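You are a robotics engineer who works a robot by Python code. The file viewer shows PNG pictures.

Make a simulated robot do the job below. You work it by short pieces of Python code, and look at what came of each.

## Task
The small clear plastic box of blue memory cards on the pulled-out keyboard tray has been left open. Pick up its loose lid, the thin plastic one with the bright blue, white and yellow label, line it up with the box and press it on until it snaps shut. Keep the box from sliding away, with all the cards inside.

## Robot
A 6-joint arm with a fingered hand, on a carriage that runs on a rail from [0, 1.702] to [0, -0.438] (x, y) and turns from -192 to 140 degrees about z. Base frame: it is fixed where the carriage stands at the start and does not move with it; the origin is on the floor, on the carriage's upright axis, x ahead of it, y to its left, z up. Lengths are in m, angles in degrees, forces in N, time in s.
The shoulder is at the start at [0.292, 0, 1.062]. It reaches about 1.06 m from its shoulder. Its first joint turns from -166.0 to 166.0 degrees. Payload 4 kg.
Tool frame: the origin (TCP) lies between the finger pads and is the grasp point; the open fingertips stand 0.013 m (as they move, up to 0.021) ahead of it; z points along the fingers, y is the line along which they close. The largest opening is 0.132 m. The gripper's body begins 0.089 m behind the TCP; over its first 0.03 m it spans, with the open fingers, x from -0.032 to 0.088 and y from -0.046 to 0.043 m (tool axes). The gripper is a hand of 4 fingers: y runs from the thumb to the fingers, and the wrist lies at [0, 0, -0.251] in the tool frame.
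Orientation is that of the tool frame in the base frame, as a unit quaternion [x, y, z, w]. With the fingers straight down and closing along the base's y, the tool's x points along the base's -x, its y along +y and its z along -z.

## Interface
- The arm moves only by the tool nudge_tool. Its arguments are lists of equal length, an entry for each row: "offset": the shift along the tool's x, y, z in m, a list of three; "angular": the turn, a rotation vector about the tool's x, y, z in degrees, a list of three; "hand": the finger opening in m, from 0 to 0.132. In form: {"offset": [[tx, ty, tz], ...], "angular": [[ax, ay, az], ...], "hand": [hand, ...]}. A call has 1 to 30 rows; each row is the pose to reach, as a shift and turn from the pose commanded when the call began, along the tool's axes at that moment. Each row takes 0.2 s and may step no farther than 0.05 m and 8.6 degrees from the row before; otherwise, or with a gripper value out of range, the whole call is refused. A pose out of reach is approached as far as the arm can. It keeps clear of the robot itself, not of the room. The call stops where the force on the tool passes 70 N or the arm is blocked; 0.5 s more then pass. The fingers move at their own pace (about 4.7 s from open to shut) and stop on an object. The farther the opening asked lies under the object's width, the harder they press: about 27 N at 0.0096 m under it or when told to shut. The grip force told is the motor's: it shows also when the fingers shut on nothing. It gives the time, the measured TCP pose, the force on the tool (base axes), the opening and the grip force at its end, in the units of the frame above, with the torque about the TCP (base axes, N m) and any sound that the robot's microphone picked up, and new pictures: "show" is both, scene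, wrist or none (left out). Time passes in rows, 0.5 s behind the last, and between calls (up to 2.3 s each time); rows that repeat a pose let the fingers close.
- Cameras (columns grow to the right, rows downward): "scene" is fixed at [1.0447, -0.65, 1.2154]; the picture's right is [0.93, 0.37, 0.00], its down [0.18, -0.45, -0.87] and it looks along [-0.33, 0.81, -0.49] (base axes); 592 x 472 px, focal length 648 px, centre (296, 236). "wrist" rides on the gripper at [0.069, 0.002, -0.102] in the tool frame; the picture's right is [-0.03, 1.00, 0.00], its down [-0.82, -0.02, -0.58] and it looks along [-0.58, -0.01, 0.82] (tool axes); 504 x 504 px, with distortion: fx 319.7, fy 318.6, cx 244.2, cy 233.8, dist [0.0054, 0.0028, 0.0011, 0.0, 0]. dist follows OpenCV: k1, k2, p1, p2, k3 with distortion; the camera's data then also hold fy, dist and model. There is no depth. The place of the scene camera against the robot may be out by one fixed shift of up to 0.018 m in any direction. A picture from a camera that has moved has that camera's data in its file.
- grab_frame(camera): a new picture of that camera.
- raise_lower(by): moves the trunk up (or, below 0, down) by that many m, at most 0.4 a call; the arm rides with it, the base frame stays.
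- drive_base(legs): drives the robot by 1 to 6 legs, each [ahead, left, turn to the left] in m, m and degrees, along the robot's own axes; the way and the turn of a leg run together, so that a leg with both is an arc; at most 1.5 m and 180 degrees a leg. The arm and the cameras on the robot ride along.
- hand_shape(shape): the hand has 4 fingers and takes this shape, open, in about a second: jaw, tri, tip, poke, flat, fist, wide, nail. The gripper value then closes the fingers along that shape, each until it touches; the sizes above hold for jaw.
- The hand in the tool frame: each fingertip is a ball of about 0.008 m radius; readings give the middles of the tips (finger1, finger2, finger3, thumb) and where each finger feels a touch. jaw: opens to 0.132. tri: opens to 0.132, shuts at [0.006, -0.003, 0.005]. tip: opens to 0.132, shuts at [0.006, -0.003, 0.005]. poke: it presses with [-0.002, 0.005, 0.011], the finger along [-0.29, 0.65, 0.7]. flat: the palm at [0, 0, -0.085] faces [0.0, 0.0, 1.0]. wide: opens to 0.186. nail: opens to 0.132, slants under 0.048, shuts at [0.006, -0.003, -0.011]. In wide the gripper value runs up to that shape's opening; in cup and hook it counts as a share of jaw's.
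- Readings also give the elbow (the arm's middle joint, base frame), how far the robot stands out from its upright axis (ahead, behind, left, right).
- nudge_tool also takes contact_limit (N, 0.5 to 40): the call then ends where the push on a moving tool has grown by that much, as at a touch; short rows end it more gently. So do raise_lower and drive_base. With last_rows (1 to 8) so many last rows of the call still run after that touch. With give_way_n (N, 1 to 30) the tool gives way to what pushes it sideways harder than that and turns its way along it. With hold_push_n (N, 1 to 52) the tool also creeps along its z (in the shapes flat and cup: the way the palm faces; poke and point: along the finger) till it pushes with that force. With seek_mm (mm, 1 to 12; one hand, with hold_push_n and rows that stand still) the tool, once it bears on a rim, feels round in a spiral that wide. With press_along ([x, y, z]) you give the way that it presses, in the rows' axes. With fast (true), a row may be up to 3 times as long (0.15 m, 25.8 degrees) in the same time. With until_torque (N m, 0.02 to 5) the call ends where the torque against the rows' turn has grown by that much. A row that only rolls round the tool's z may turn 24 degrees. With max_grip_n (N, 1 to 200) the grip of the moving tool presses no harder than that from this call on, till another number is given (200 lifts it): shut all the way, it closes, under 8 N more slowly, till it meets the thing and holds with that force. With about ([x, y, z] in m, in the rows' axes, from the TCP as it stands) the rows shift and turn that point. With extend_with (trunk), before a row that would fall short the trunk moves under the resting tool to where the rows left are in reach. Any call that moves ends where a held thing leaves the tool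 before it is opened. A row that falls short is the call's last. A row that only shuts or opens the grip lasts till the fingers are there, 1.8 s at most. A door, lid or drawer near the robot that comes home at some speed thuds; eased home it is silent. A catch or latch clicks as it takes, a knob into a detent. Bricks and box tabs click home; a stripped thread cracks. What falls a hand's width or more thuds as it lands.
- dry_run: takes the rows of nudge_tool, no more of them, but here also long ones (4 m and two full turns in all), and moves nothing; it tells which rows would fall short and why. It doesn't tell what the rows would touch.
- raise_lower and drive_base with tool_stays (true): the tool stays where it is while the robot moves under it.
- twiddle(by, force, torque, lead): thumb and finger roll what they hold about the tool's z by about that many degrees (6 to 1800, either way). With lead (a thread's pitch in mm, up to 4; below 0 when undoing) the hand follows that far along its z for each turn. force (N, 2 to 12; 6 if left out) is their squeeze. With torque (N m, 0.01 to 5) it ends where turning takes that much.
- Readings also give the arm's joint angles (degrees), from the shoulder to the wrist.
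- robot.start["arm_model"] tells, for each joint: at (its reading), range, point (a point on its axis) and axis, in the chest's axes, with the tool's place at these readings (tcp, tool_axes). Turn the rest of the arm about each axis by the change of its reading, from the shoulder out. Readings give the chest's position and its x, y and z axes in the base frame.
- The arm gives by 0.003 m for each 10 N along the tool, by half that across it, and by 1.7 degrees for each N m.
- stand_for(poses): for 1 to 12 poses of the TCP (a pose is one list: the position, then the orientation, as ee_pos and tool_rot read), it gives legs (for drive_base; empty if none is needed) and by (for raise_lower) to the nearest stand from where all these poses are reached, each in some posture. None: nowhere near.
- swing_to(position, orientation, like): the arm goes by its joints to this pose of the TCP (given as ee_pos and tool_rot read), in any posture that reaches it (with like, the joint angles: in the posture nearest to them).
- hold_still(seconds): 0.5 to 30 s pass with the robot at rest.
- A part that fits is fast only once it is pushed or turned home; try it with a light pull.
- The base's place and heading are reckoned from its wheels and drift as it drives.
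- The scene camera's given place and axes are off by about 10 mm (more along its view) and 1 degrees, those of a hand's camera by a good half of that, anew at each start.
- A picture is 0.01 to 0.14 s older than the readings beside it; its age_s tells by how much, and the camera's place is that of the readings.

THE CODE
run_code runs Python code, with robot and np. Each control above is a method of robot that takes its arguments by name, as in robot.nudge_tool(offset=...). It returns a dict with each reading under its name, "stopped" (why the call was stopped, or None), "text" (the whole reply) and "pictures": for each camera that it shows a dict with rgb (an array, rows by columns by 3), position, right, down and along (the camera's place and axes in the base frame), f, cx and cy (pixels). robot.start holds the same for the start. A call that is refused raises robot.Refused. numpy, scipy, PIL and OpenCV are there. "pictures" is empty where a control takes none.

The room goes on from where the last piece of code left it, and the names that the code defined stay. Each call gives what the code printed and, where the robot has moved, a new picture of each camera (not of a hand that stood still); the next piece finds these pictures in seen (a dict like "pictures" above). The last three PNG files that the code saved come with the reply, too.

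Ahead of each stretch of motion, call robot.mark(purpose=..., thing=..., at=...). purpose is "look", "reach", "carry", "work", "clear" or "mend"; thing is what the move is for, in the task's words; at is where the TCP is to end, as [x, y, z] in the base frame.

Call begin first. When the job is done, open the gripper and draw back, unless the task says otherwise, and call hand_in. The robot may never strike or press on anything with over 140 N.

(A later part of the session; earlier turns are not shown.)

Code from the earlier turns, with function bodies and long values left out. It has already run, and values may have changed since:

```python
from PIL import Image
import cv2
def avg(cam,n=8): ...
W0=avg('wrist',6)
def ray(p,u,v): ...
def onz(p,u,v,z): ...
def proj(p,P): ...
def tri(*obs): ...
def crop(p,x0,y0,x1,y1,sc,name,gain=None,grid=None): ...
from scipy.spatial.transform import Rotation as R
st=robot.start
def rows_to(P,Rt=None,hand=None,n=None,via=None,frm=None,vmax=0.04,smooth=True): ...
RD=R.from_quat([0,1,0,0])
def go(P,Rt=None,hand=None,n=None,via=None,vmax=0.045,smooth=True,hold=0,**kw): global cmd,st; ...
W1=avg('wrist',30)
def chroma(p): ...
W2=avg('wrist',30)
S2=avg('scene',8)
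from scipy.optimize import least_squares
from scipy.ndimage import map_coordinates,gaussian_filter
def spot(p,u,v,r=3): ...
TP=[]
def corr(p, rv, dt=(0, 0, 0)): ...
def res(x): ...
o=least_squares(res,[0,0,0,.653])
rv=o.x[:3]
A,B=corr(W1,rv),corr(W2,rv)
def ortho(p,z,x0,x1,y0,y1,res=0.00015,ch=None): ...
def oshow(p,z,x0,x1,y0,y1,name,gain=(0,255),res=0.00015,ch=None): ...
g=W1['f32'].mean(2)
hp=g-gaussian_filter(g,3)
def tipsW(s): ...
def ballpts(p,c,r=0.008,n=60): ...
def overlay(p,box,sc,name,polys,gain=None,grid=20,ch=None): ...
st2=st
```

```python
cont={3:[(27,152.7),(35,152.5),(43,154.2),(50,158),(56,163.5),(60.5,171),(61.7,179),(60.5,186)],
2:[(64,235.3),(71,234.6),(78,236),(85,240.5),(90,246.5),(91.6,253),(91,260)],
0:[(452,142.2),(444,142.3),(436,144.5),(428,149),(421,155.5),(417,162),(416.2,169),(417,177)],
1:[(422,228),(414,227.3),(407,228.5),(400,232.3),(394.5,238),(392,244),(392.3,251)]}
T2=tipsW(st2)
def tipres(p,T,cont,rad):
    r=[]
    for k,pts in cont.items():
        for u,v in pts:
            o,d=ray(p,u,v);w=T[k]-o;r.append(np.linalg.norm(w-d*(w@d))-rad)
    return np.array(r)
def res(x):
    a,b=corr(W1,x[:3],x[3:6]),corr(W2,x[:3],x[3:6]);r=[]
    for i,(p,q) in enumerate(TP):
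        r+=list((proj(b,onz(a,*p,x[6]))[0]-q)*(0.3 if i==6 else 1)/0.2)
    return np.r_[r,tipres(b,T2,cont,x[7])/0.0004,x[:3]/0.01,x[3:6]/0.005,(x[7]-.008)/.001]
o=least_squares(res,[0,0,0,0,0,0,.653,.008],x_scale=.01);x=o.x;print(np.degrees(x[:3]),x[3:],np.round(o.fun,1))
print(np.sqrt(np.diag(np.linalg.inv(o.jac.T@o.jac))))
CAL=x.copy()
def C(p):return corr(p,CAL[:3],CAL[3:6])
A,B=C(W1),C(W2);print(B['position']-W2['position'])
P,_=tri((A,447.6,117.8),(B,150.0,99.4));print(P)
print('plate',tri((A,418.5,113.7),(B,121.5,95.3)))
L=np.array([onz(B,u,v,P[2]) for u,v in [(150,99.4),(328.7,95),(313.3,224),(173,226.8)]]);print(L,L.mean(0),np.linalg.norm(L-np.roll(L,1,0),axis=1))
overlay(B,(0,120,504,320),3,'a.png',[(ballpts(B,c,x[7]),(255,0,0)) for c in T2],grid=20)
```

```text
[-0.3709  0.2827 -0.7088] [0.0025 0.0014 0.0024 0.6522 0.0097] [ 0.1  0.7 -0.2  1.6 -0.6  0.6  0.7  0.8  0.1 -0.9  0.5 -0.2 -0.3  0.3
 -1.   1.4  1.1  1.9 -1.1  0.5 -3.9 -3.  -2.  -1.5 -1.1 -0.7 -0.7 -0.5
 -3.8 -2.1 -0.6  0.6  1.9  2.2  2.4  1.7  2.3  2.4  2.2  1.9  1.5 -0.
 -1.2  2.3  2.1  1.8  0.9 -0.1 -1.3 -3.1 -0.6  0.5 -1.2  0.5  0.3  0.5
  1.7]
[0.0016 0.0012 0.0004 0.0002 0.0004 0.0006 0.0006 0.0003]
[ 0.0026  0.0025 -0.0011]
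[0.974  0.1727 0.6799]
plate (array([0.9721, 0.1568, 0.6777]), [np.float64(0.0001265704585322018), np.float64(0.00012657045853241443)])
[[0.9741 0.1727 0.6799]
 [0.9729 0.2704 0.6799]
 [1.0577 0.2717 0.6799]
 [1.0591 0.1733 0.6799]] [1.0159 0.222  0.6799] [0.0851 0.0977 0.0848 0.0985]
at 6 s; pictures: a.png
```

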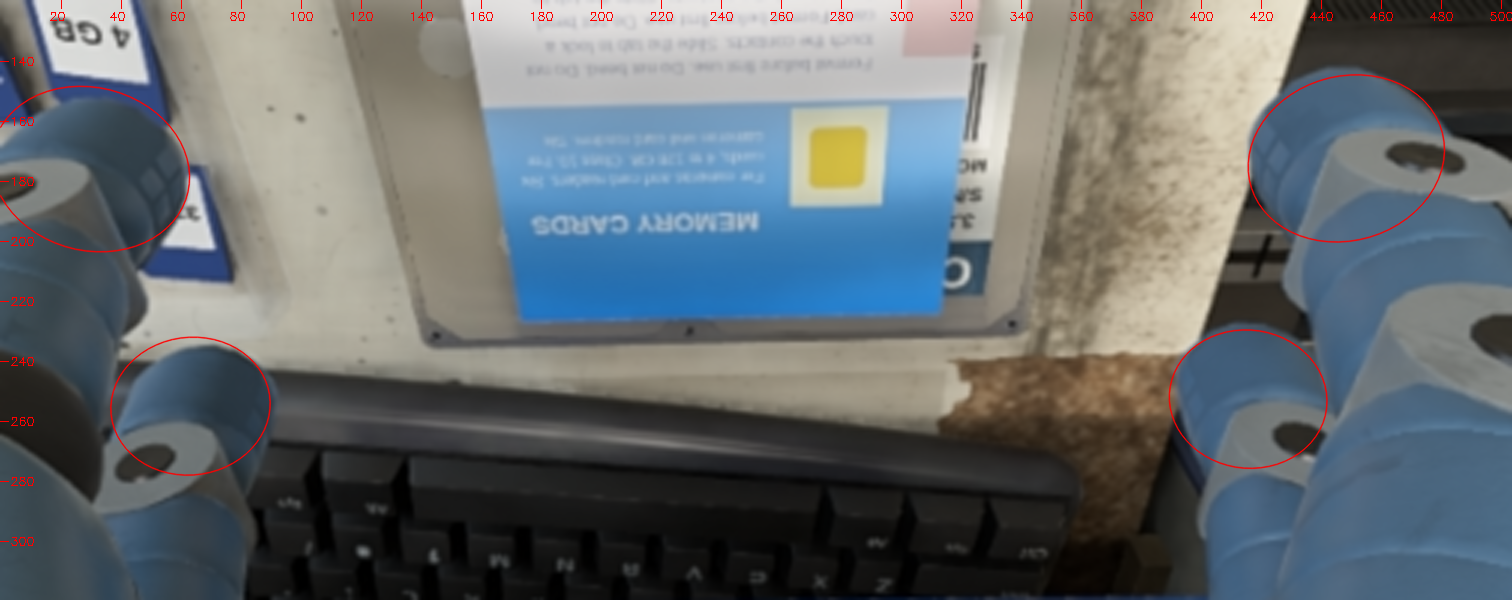

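```python
def res2(x):
    b=corr(W2,x[:3],x[3:6])
    return np.r_[tipres(b,T2,cont,x[6])/0.0003,x[:3]/0.008,x[3:6]/0.004,(x[6]-.008)/.001]
o=least_squares(res2,[0,0,0,0,0,0,.008],x_scale=.01);x=o.x;print(np.degrees(x[:3]),x[3:],np.round(o.fun,1))
CAL2=x.copy();b=corr(W2,x[:3],x[3:6])
L=np.array([onz(b,u,v,.68) for u,v in [(150,99.4),(328.7,95),(313.3,224),(173,226.8)]]);print(L,L.mean(0),b['position']-W2['position'])
robot.mark(purpose="reach",thing="loose lid",at=[1.016,0.222,0.710])
go([1.016,0.222,0.710],RD,0.128,vmax=0.02)
st3=st
W3=avg('wrist',30);S3=avg('scene',12)
crop(W3,20,60,480,330,3,'a.png',grid=20)
crop(S3,440,200,550,330,8,'b.png',grid=10)
```

```text
[-0.1145 -0.3903  0.0749] [0.0038 0.0028 0.001  0.0089] [ 0.2  0.5  0.7  0.3 -0.3 -0.8 -1.5 -1.7 -1.1 -0.2  0.3  0.3  1.1  1.1
  1.4 -0.2 -0.  -0.  -0.1  0.4  0.9  0.2  0.5 -0.  -0.3 -0.3 -0.5 -0.2
 -0.  -0.5 -0.2 -0.9  0.2  0.9  0.7  0.3  0.9]
[[0.973  0.1724 0.68  ]
 [0.9735 0.271  0.68  ]
 [1.0588 0.2707 0.68  ]
 [1.0586 0.1716 0.68  ]] [1.016  0.2214 0.68  ] [0.0029 0.0037 0.0008]
clock: 7.0
ee_pos: [1.0157, 0.2207, 0.7102]
tool_rot: [0.0, 1.0, 0.0, 0.0]
ft_force: [-0.8, 1.1, 0.1]
ft_torque: [-0.03, -0.04, 0.01]
width: 0.127
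grasp_force: 0.1
shape: jaw
fingertips: [[0.0172, 0.0717, 0.0061], [-0.0175, 0.0717, 0.0064], [-0.018, -0.0719, 0.0069], [0.018, -0.0722, 0.0051]]
joint angles: [-17.0, 74.9, 0.0, 48.2, 0.0, 56.9, -73.0]
elbow: [0.6956, 0.1246, 1.1343]
joints allow a turn about the tool's z of: [240.0, -100.0]
trunk travel left (down, up): [-0.377, 0.251]
robot x, y, heading: [0.002, -0.0028, 0.1]
stands out: [1.072, 0.3, 1.932, 0.668]
chest position: [0.2922, -0.0008, 1.0616]
chest axes: [[1.0, 0.0, 0.0], [0.0, 1.0, 0.0], [0.0, 0.0, 1.0]]
at 7 s; pictures: scene, wrist, a.png, b.png
```

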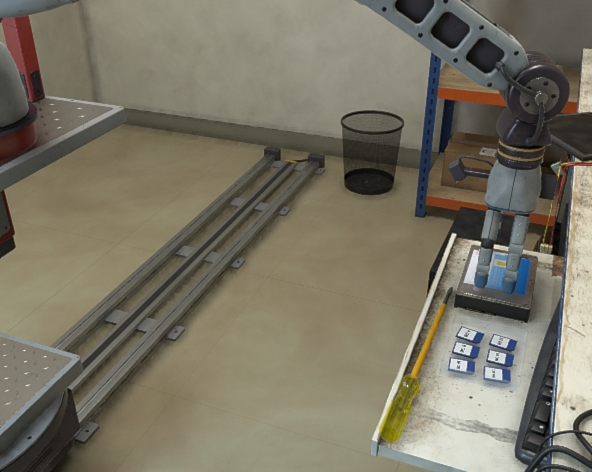

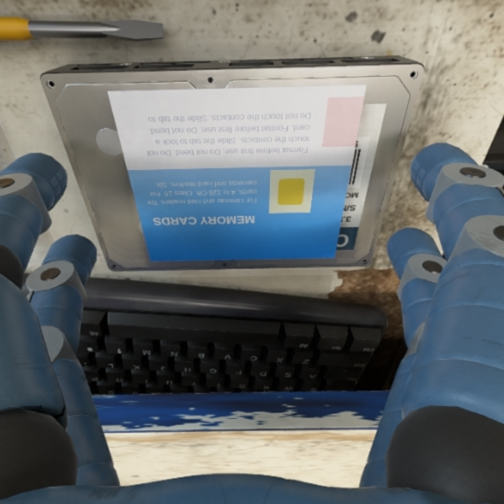

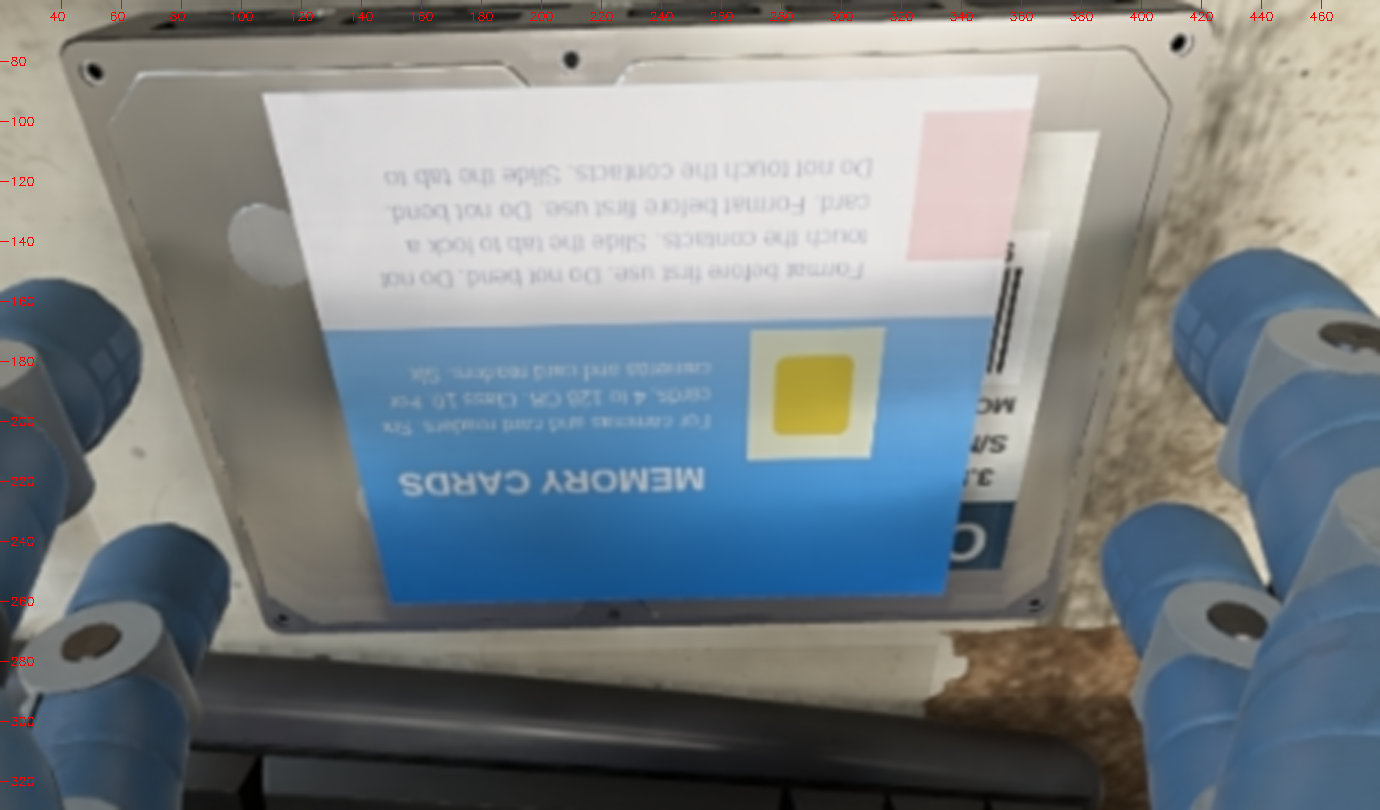

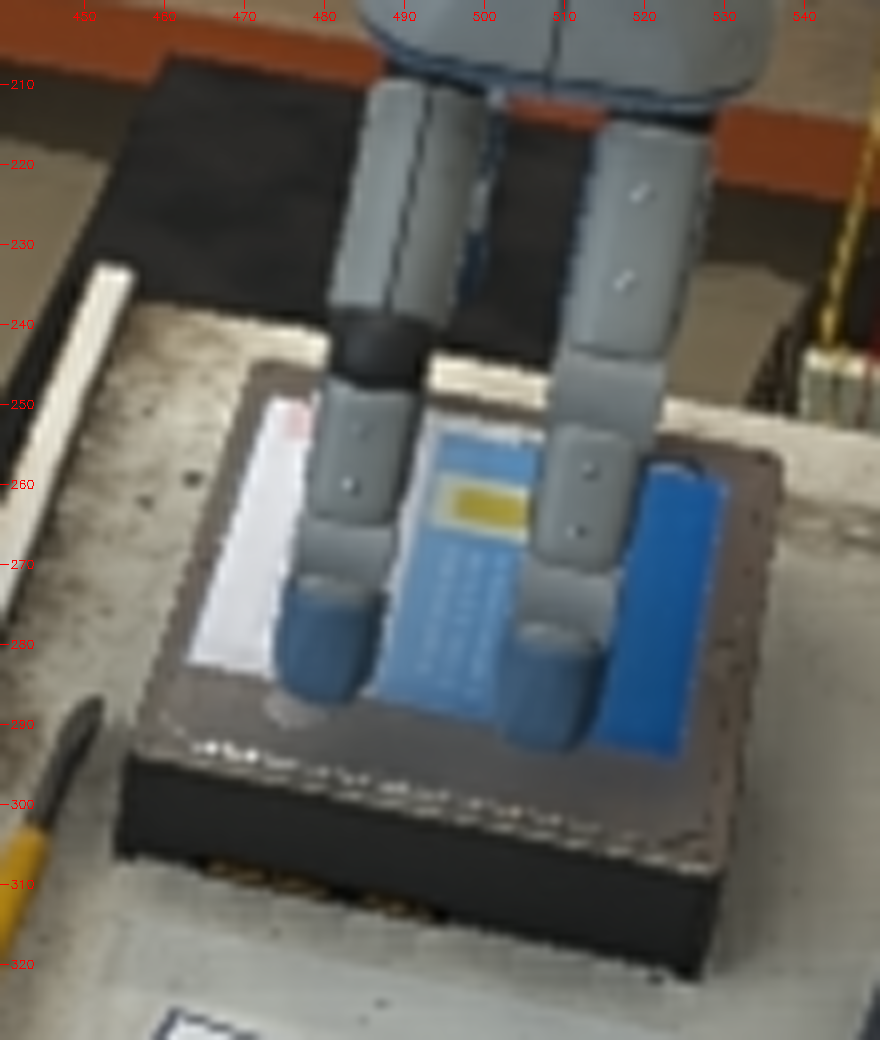

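```python
def linefit(p,a,b,w=3,n=40,ch=None,t0=.08,t1=.92):
    f=p['f32'] if ch is None else ch['f32'];a=np.array(a,float);b=np.array(b,float);d=(b-a)/np.linalg.norm(b-a);nn=np.array([-d[1],d[0]]);pts=[]
    ss=np.arange(-w,w+.01,.1)
    for t in np.linspace(t0,t1,n):
        c=a+(b-a)*t;q=c+np.outer(ss,nn)
        v=np.stack([map_coordinates(f[...,k],[q[:,1],q[:,0]],order=3) for k in range(3)],1)
        g=np.linalg.norm(np.gradient(v,axis=0),axis=1);pts.append(q[np.argmax(g)])
    pts=np.array(pts,np.float32);vx,vy,x0,y0=cv2.fitLine(pts,cv2.DIST_HUBER,0.3,.01,.01).ravel()
    return np.cross([x0,y0,1],[x0+vx*100,y0+vy*100,1])
def quad(p,cs,**k):
    ls=[linefit(p,cs[i],cs[(i+1)%4],**k) for i in range(4)];o=[]
    for i in range(4):
        c=np.cross(ls[i-1],ls[i]);o.append(c[:2]/c[2])
    return np.array(o)
Q2=quad(W2,[(150,99.4),(328.7,95),(313.3,224),(173,226.8)],w=1.5,n=20);Q3=quad(W3,[(107,90.7),(365.5,84.3),(334.5,257),(150,260.7)],w=1.5,n=20);print(Q2,Q3)
sc2=[spot(W2,*a,r=2) for a in [(110.7,94),(221,91.5),(361.5,87.7),(336.7,227.3),(144.8,231.3)]]
sc3=[spot(W3,*a,r=3) for a in [(51.3,83.3),(210,79.5),(412.5,74),(364.7,261),(113.7,266)]]
sc1=[spot(W1,*a,r=2) for a in [(405.2,113.2),(371,242.5)]]
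print(np.array(sc2),np.array(sc3),sc1)
# nominal mount
R0=R.from_quat([0,1,0,0]).as_matrix()
Ms=[];ts=[]
for p,e in ((W0,[0.6798,-0.2896,0.8996]),(W1,[0.9863,0.055,0.7659]),(W2,st2['ee_pos']),(W3,st3['ee_pos'])):
    Ms.append(R0.T@np.stack([p['right'],p['down'],p['along']],1));ts.append(R0.T@(p['position']-np.array(e)))
print(np.array(ts),[R.from_matrix(Ms[0].T@m).as_rotvec(degrees=True) for m in Ms])
Mn=R.from_matrix(np.array(Ms)).mean().as_matrix();tn=np.mean(ts,0)
def cam(p,pos,Rt,cal):
    q=dict(p);Rm=Rt.as_matrix();M=Rm@Mn@R.from_rotvec(cal[:3]).as_matrix()
    q['right'],q['down'],q['along']=M.T;q['position']=np.array(pos)+Rm@(tn+cal[3:6]);return q
POS=np.array([[0.985,0.055,0.765],[1.0,0.222,0.765],[1.016,0.222,0.710]])
def rect(cx,cy,z,yaw,a,b):
    c,s=np.cos(yaw),np.sin(yaw);return np.array([[cx+c*i*a/2-s*j*b/2,cy+s*i*a/2+c*j*b/2,z] for i,j in((-1,-1),(-1,1),(1,1),(1,-1))])
def trires(obs):
    X,_=tri(*obs);return np.concatenate([proj(p,X)[0]-[u,v] for p,u,v in obs]),X
Tn=np.array([[0.018,0.074,0.005],[-0.018,0.074,0.005],[-0.018,-0.074,0.005],[0.018,-0.074,0.005]])
def res3(x,ret=False):
    dp=x[14:23].reshape(3,3);Ry=R.from_rotvec(x[23:26])*RD
    a,b,c=[cam(w,POS[i]+dp[i],Ry,x) for i,w in enumerate((W1,W2,W3))];r=[]
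    for i,(p,q) in enumerate(TP):
        r+=list((proj(b,onz(a,*p,x[6]))[0]-q)*(0.3 if i==6 else 1)/0.2)
    Lc=rect(*x[8:14]);r+=list((proj(b,Lc)-Q2).ravel()/.2)+list((proj(c,Lc)-Q3).ravel()/.2)+list((proj(a,Lc[0])[0]-[447.6,117.8])/.4)
    Xs=[]
    for i in range(5):
        ob=[(b,*sc2[i]),(c,*sc3[i])]+([(a,*sc1[0])] if i==0 else [(a,*sc1[1])] if i==4 else [])
        e,X=trires(ob);r+=list(e/.25);Xs.append(X)
    Xs=np.array(Xs);r+=list((Xs[:,2]-Xs[:,2].mean())/.0005)
    if ret:return a,b,c,Xs
    return np.r_[r,tipres(b,POS[1]+dp[1]+Ry.apply(Tn),cont,x[7])/0.0005,x[:3]/0.01,x[3:6]/0.004,(x[7]-.008)/.001,dp.ravel()/.0004,x[23:26]/.005]
x0=np.r_[np.zeros(6),.653,.008,1.016,.222,.68,0,.085,.098,np.zeros(12)]
o=least_squares(res3,x0,x_scale=.01);x=o.x;print(np.degrees(x[:3]),x[3:8],x[8:14],x[14:23],np.degrees(x[23:]),np.round(o.fun,1))
A,B,Cc,Xs=res3(x,True);print(Xs);X3=x.copy()
g=W3['f32'].mean(2);hp=g-gaussian_filter(g,2)
oshow(Cc,x[10],.955,1.075,.14,.30,'a.png',gain=(-3,3),ch={'f32':np.stack([hp]*3,-1)},res=.00012)
oshow(Cc,x[10],.955,1.075,.14,.30,'b.png',gain=(90,210),res=.00012);
```

```text
[[149.7839  99.5444]
 [329.0178  95.229 ]
 [313.1226 224.3124]
 [173.5093 226.9749]] [[106.8816  90.7769]
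 [366.1719  84.6017]
 [334.0084 257.7867]
 [150.1518 261.0557]]
[[110.6803  94.3038]
 [221.2088  91.5919]
 [361.4816  87.927 ]
 [336.9524 227.5279]
 [144.985  231.3414]] [[ 51.2286  83.3206]
 [209.9263  79.2032]
 [412.1998  73.9742]
 [364.5859 260.4429]
 [113.5497 265.7122]] [(np.float64(405.27931809329675), np.float64(113.2000476450274)), (np.float64(371.25444841434347), np.float64(242.72742604932503))]
[[ 0.0684  0.0014 -0.1024]
 [ 0.0687  0.0013 -0.1018]
 [ 0.0704  0.001  -0.1015]
 [ 0.0687  0.0033 -0.1027]] [array([-0.,  0.,  0.]), array([-0.0658, -0.0604,  0.0163]), array([-0.055 ,  0.0184, -0.0348]), array([-0.1047, -0.0007,  0.0391])]
[-0.1716  0.0144  0.0046] [-0.002   0.0019  0.0003  0.6525  0.009 ] [ 1.0165  0.2219  0.6804 -0.0064  0.0854  0.0984] [ 0.0001  0.     -0.0001  0.0001 -0.0001  0.0002 -0.0002  0.0001 -0.0001] [ 0.0502 -0.1771 -0.1737] [ 0.2 -0.1 -0.1  0.9 -0.4 -0.4  0.4  1.1 -0.1 -0.7  0.7 -0.7 -0.2 -0.
 -0.6  0.1  1.   0.9 -1.1  0.1  1.2  0.2  0.9  0.5 -0.3  0.3 -0.3  0.2
 -0.6 -0.4 -0.6 -0.6  0.1 -0.2 -0.  -0.2 -0.2  1.5  0.4  0.1 -0.5 -0.2
 -0.1 -0.   0.2 -0.2 -0.3  0.3  0.   0.1 -0.  -0.2  0.3 -0.2 -0.4  0.3
 -0.7  0.6  0.7 -0.8  0.2  0.  -0.3  0.5 -0.  -0.5  0.3  0.1  0.5  0.8
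  0.6  0.4  0.1 -0.5 -0.7 -0.9 -0.5 -0.2 -0.2  0.2  0.2  0.5  0.2  0.3
  0.2  0.1  0.2  0.4 -0.2 -0.2 -0.6 -0.6 -0.4 -0.3  0.1  0.4  0.2 -0.3
  0.   0.  -0.5  0.5  0.1  1.   0.3  0.  -0.3  0.2 -0.2  0.6 -0.5  0.1
 -0.3  0.2 -0.6 -0.6]
[[0.9711 0.1504 0.676 ]
 [0.9713 0.2121 0.6764]
 [0.9717 0.2897 0.6761]
 [1.0658 0.2895 0.6759]
 [1.0649 0.1498 0.6763]]
at 7 s; pictures: a.png, b.png
```

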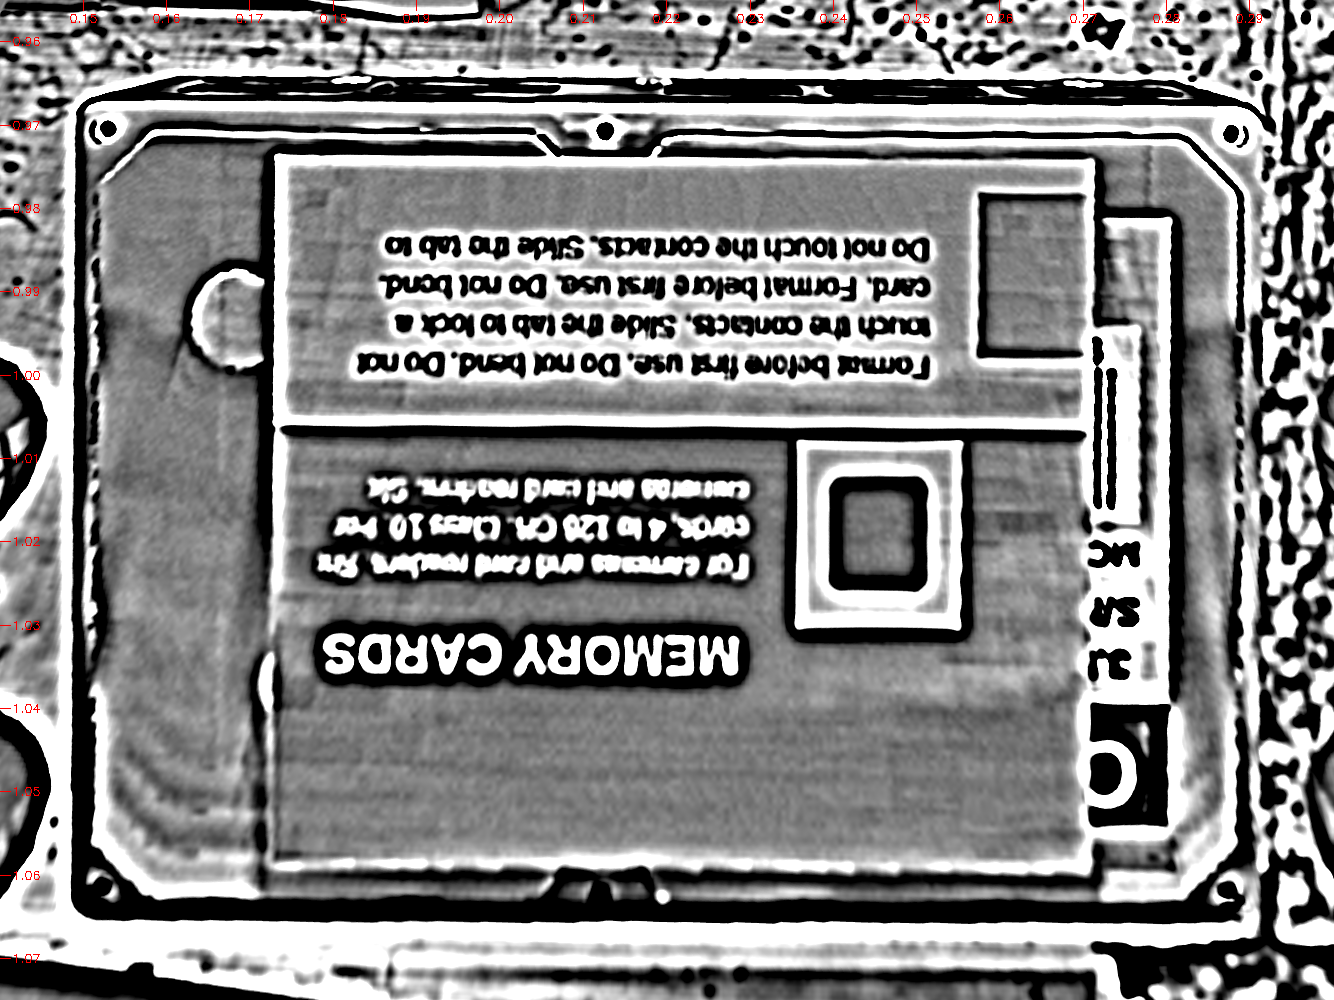

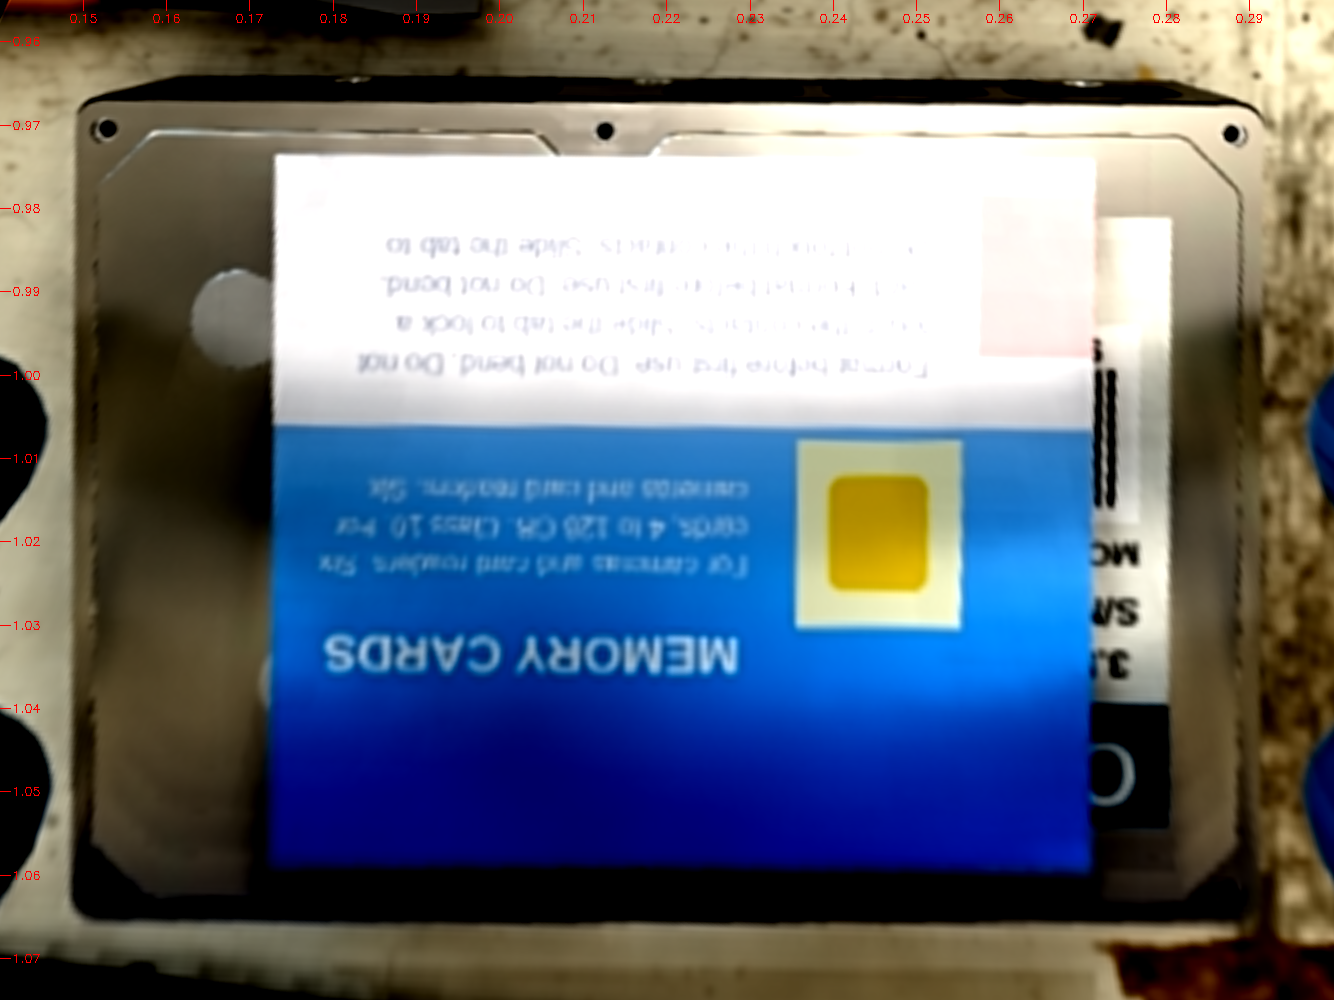

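```python
def plot(series,name,W=1300,H=230):
    im=np.full((H*len(series),W,3),255,np.uint8)
    for k,(t,xs,ys) in enumerate(series):
        lo,hi=ys.min(),ys.max();X=(xs-xs[0])/(xs[-1]-xs[0])*(W-1)
        for m in np.arange(np.ceil(xs[0]*1000),xs[-1]*1000):
            u=int((m/1000-xs[0])/(xs[-1]-xs[0])*(W-1));cv2.line(im,(u,k*H),(u,k*H+H),(225,225,225))
            if m%2==0:cv2.putText(im,'%d'%m,(u-12,k*H+H-3),0,.4,(200,0,0))
        cv2.polylines(im,[np.stack([X,k*H+H-18-(ys-lo)/(hi-lo)*(H-30)],1).astype(np.int32)],False,(0,0,0),1,cv2.LINE_AA)
        cv2.putText(im,t+' %.1f..%.1f'%(lo,hi),(5,k*H+12),0,.45,(0,0,255))
    Image.fromarray(im).save(name)
def profy(p,z,xa,xb,y0,y1,ch=None):
    a=ortho(p,z,xa,xb,y0,y1,.0001,ch).mean((0,2));return np.arange(len(a))*.0001+y0,a
def profx(p,z,x0,x1,ya,yb,ch=None):
    a=ortho(p,z,x0,x1,ya,yb,.0001,ch).mean((1,2));return np.arange(len(a))*.0001+x0,a
z=X3[10];ser=[]
for nm,p in (('W1',A),('W2',B),('W3',Cc)):
    ser.append((nm+' near',*profy(p,z,.974,.985,.157,.171)))
    ser.append((nm+' mid',*profy(p,z,1.02,1.032,.157,.171)))
plot(ser,'a.png',H=180)
ser=[]
for nm,p in (('W2',B),('W3',Cc)):
    ser.append((nm+' near',*profy(p,z,.973,.979,.273,.283)))
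for nm,p in (('W2',B),('W3',Cc)):
    ser.append((nm+' far x',*profx(p,z,1.061,1.085,.225,.26)))
    ser.append((nm+' far x outside',*profx(p,z,1.061,1.085,.157,.163)))
plot(ser,'b.png',H=180)
g=W1['f32'].mean(2);hp=g-gaussian_filter(g,2)
oshow(A,z,.955,1.085,.13,.22,'c.png',gain=(-2,2),ch={'f32':np.stack([hp]*3,-1)},res=.00012);
```

```text
at 7 s; pictures: a.png, b.png, c.png
```

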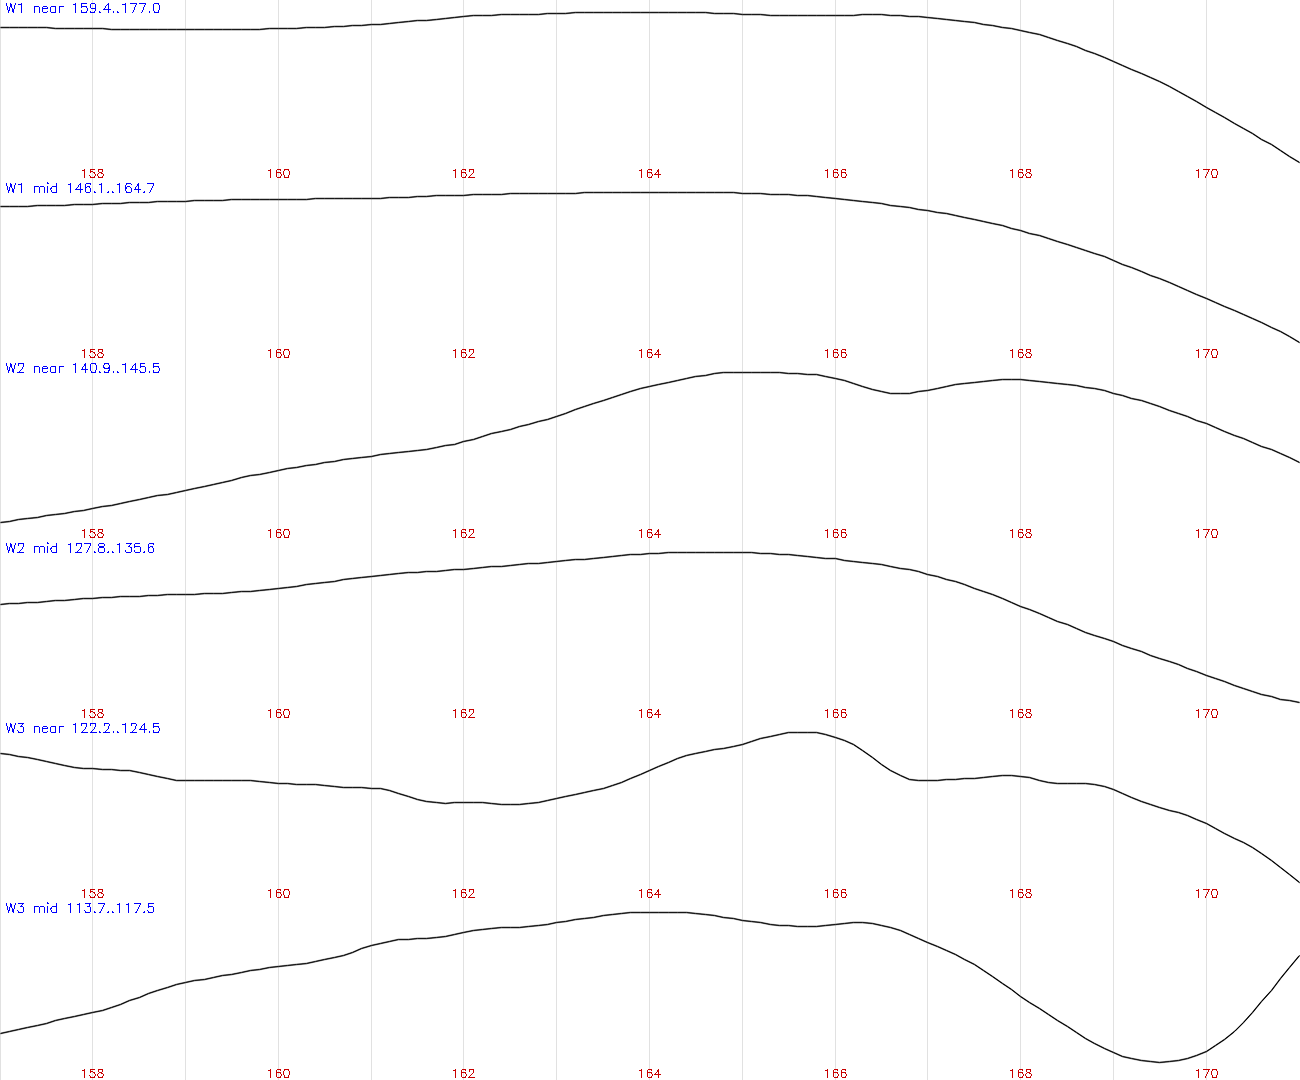

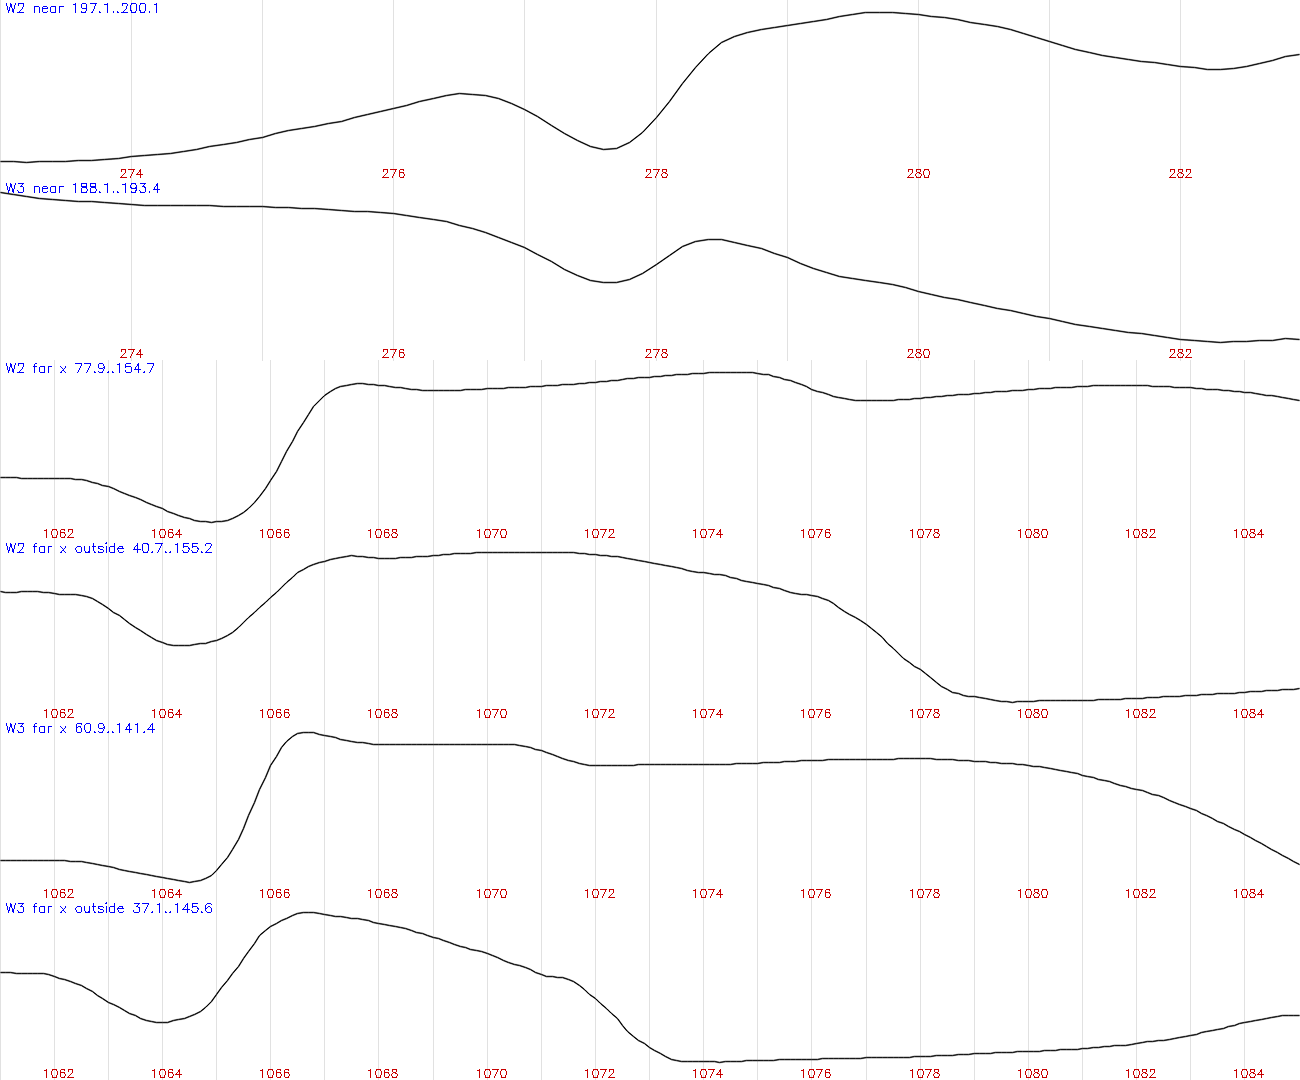

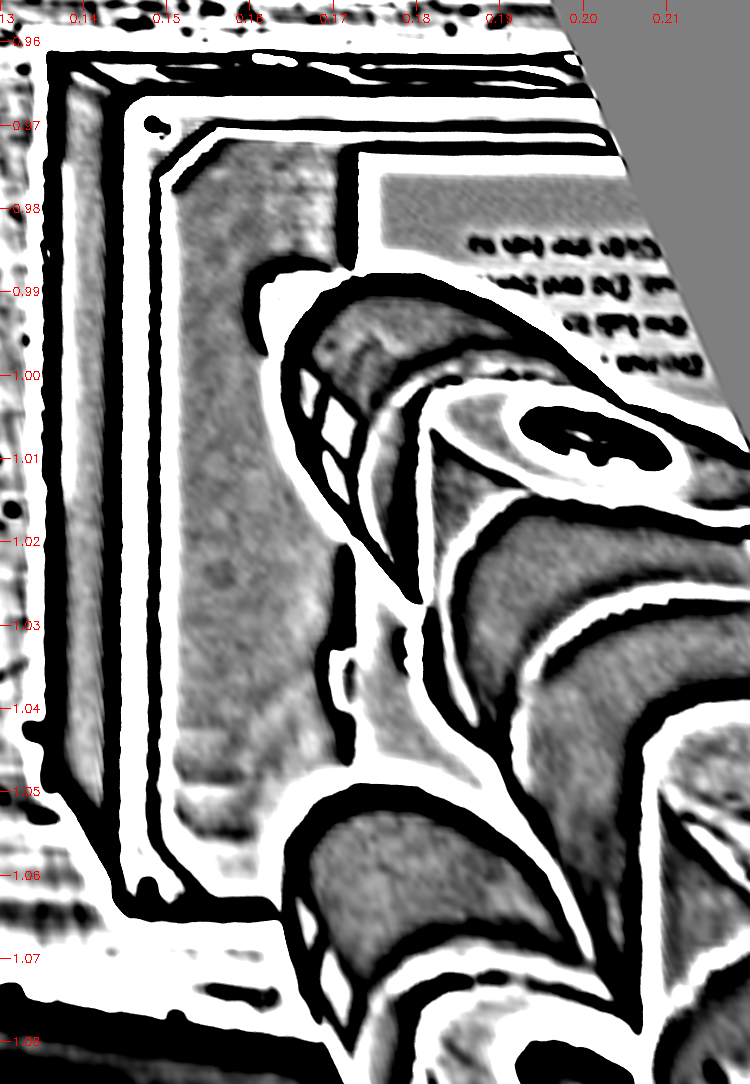

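```python
robot.mark(purpose="reach",thing="loose lid",at=[1.0165,0.222,0.694])
go([1.0165,0.222,0.691],RD,0.117,n=12,contact_limit=2.5)
st4=st
W4=avg('wrist',12);S4=avg('scene',8)
crop(W4,0,60,504,330,3,'a.png',grid=20)
crop(S4,440,220,550,330,8,'b.png',grid=10)
print(tipsW(st))
```

```text
clock: 10.5
ee_pos: [1.0172, 0.2228, 0.693]
tool_rot: [0.0, 1.0, 0.0, 0.0]
ft_force: [0.4, 0.1, 0.8]
ft_torque: [0.02, 0.01, -0.01]
width: 0.1147
grasp_force: 0.0
shape: jaw
fingertips: [[0.0178, 0.0656, 0.0053], [-0.0182, 0.0661, 0.0049], [-0.0182, -0.0664, 0.0048], [0.0183, -0.0661, 0.0055]]
joint angles: [-17.1, 76.9, 0.0, 46.6, 0.0, 56.5, -72.9]
elbow: [0.6961, 0.1219, 1.1173]
joints allow a turn about the tool's z of: [240.0, -100.0]
trunk travel left (down, up): [-0.377, 0.251]
robot x, y, heading: [0.002, -0.0028, 0.1]
stands out: [1.073, 0.3, 1.932, 0.668]
chest position: [0.2922, -0.0008, 1.0615]
chest axes: [[1.0, 0.0, 0.0], [0.0, 1.0, 0.0], [0.0, 0.0, 1.0]]
stopped in row 12: the force on the tool changed by as much as was asked; the commanded pose now lies on the row's line, as far along as the tool got
[[0.9994 0.2884 0.6877]
 [1.0354 0.2889 0.6881]
 [1.0354 0.1564 0.6882]
 [0.9989 0.1567 0.6875]]
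at 10 s; pictures: scene, wrist, a.png, b.png
```

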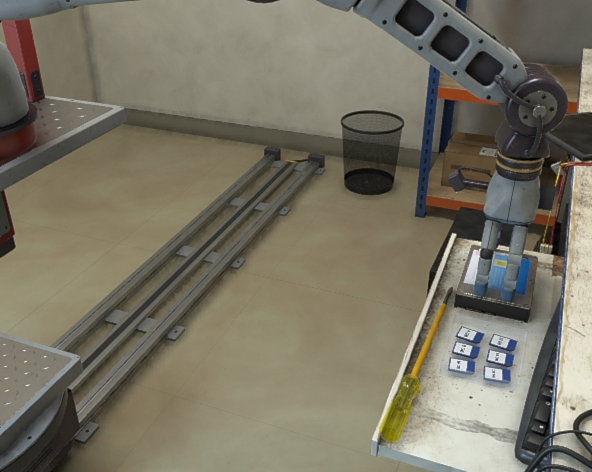

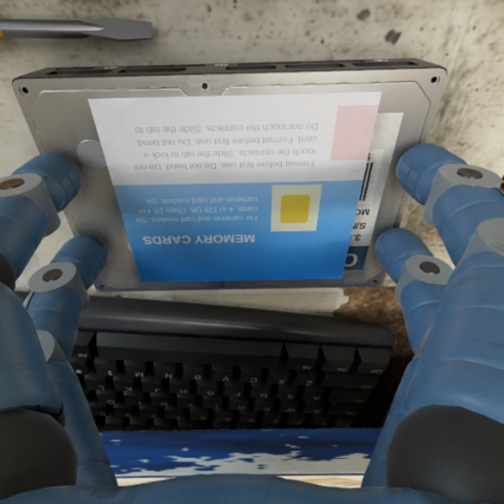

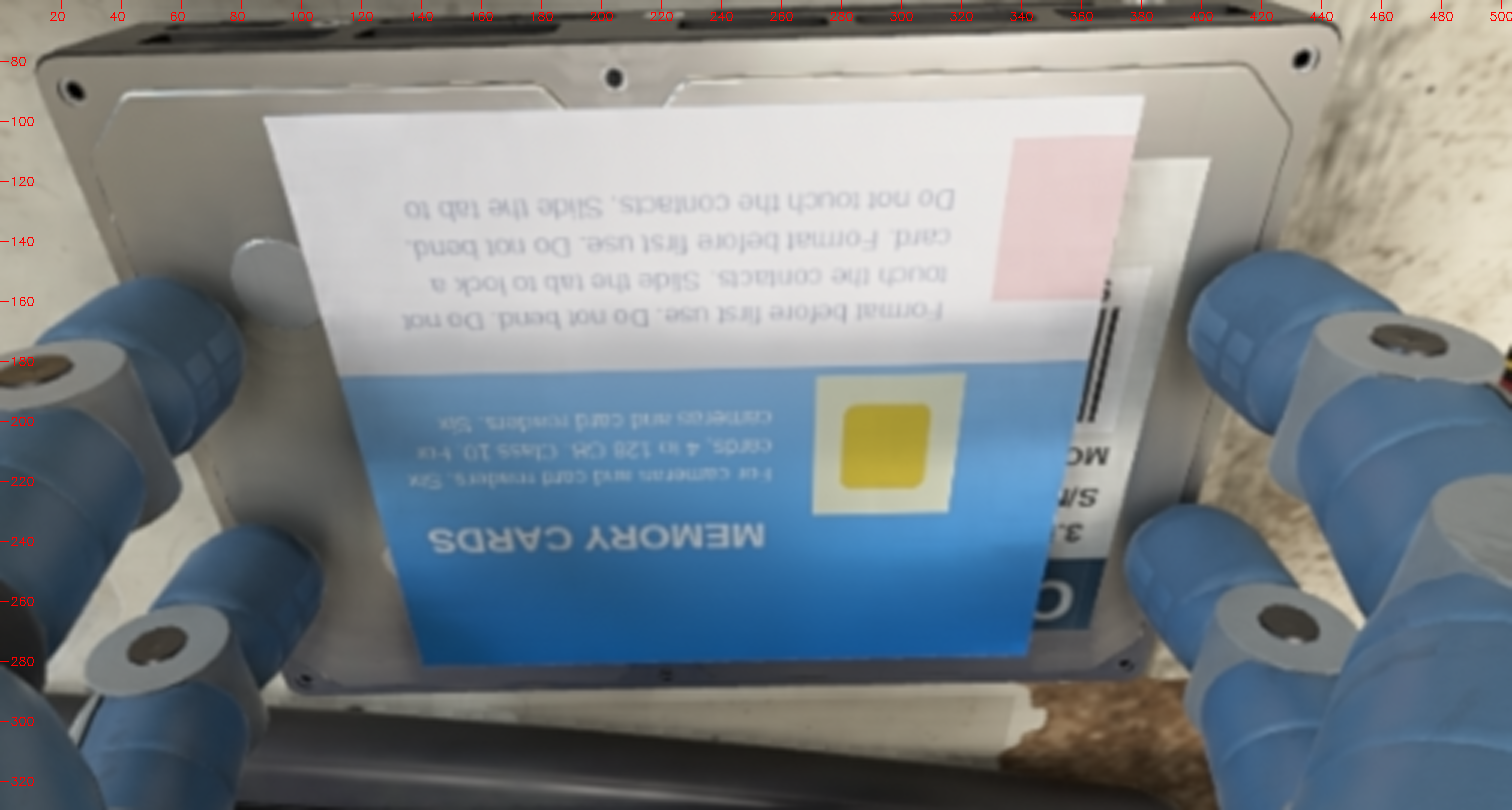

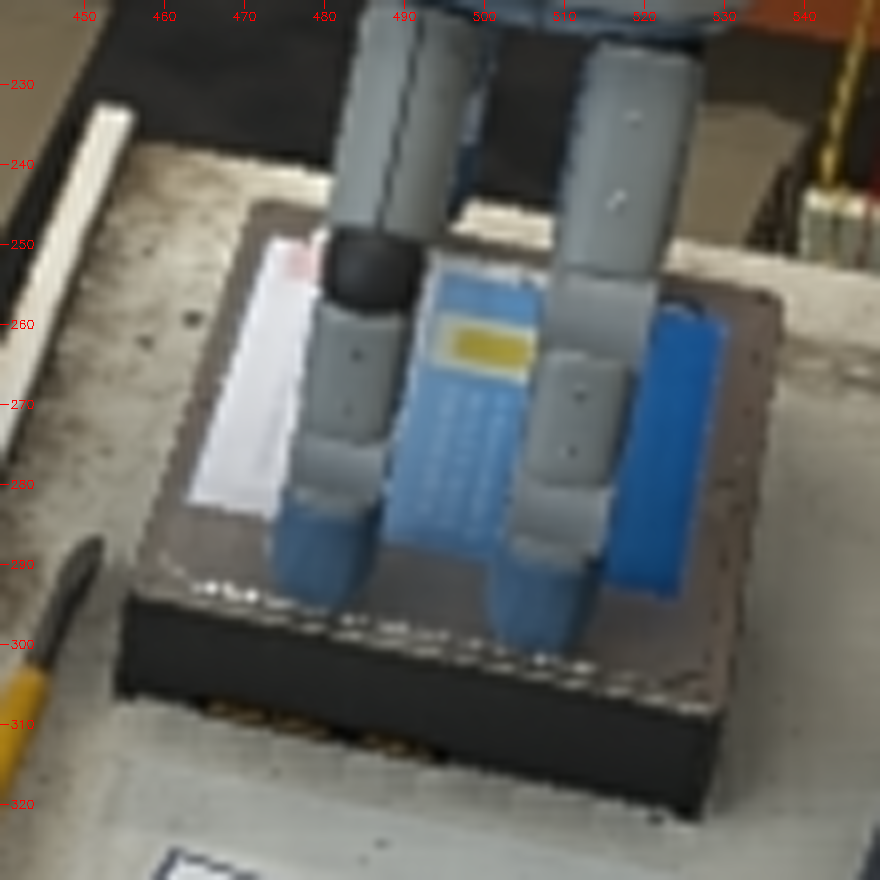

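```python
RY=R.from_rotvec(X3[23:26])
LID=rect(*X3[8:14])
def locate(p,Pw,uv,pos0,Rt=None,rot=False):
    Rt=RY*(RD if Rt is None else Rt)
    f=lambda d:np.r_[(proj(cam(p,d[:3],R.from_rotvec(d[3:])*Rt,X3),Pw)-uv).ravel()/.25,d[3:]/(0.005 if rot else 1e-5)]
    o=least_squares(f,np.r_[pos0,0,0,0],x_scale=.01);return o.x,np.abs(o.fun).max()*.25
Q4=quad(W4,[(87.5,98.5),(381,91.3),(342,278),(141,281.5)],w=2,n=20)
print(locate(W4,LID,Q4,st['ee_pos']))
def rows(off,hand,ang=None,**kw):
    global st
    off=[list(map(float,o)) for o in off]
    st=robot.nudge_tool(offset=off,angular=ang or [[0,0,0]]*len(off),hand=hand if isinstance(hand,list) else [hand]*len(off),**kw);print(st['text']);return st
rows([[0,0,0]]*9,[0.117]*2+[0.098]*7,hold_push_n=4,max_grip_n=8)
W5=avg('wrist',12);S5=avg('scene',8)
crop(W5,0,60,504,330,3,'a.png',grid=20)
print(tipsW(st))
```

```text
(array([ 1.0168,  0.2224,  0.6929,  0.    , -0.    , -0.    ]), np.float64(0.24531567305746194))
clock: 14.4
ee_pos: [1.0179, 0.2229, 0.6952]
tool_rot: [0.0, 1.0, 0.0, 0.001]
ft_force: [0.1, 0.9, 2.7]
mean force: [-0.02, 0.21, 4.28]
ft_torque: [-0.03, -0.04, -0.01]
width: 0.094
grasp_force: 1.3
shape: jaw
fingertips: [[0.0184, 0.0551, 0.0044], [-0.0183, 0.0548, 0.0046], [-0.0177, -0.0524, 0.0065], [0.0184, -0.056, 0.0054]]
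touch: [[0.018, 0.0546, 0.0136], [-0.0187, 0.0549, 0.0131], [-0.0176, -0.0529, 0.0138], -]
joint angles: [-17.1, 76.7, 0.0, 46.7, -0.1, 56.5, -72.9]
elbow: [0.6938, 0.1258, 1.1211]
joints allow a turn about the tool's z of: [240.0, -100.0]
trunk travel left (down, up): [-0.377, 0.251]
robot x, y, heading: [0.002, -0.0028, 0.1]
stands out: [1.073, 0.3, 1.932, 0.668]
chest position: [0.2921, -0.0008, 1.0616]
chest axes: [[1.0, 0.0, 0.0001], [0.0, 1.0, 0.0], [-0.0001, 0.0, 1.0]]
[[0.9995 0.278  0.6908]
 [1.0362 0.2777 0.6906]
 [1.0356 0.1705 0.6887]
 [0.9995 0.1669 0.6898]]
at 14 s; pictures: scene, wrist, a.png
```

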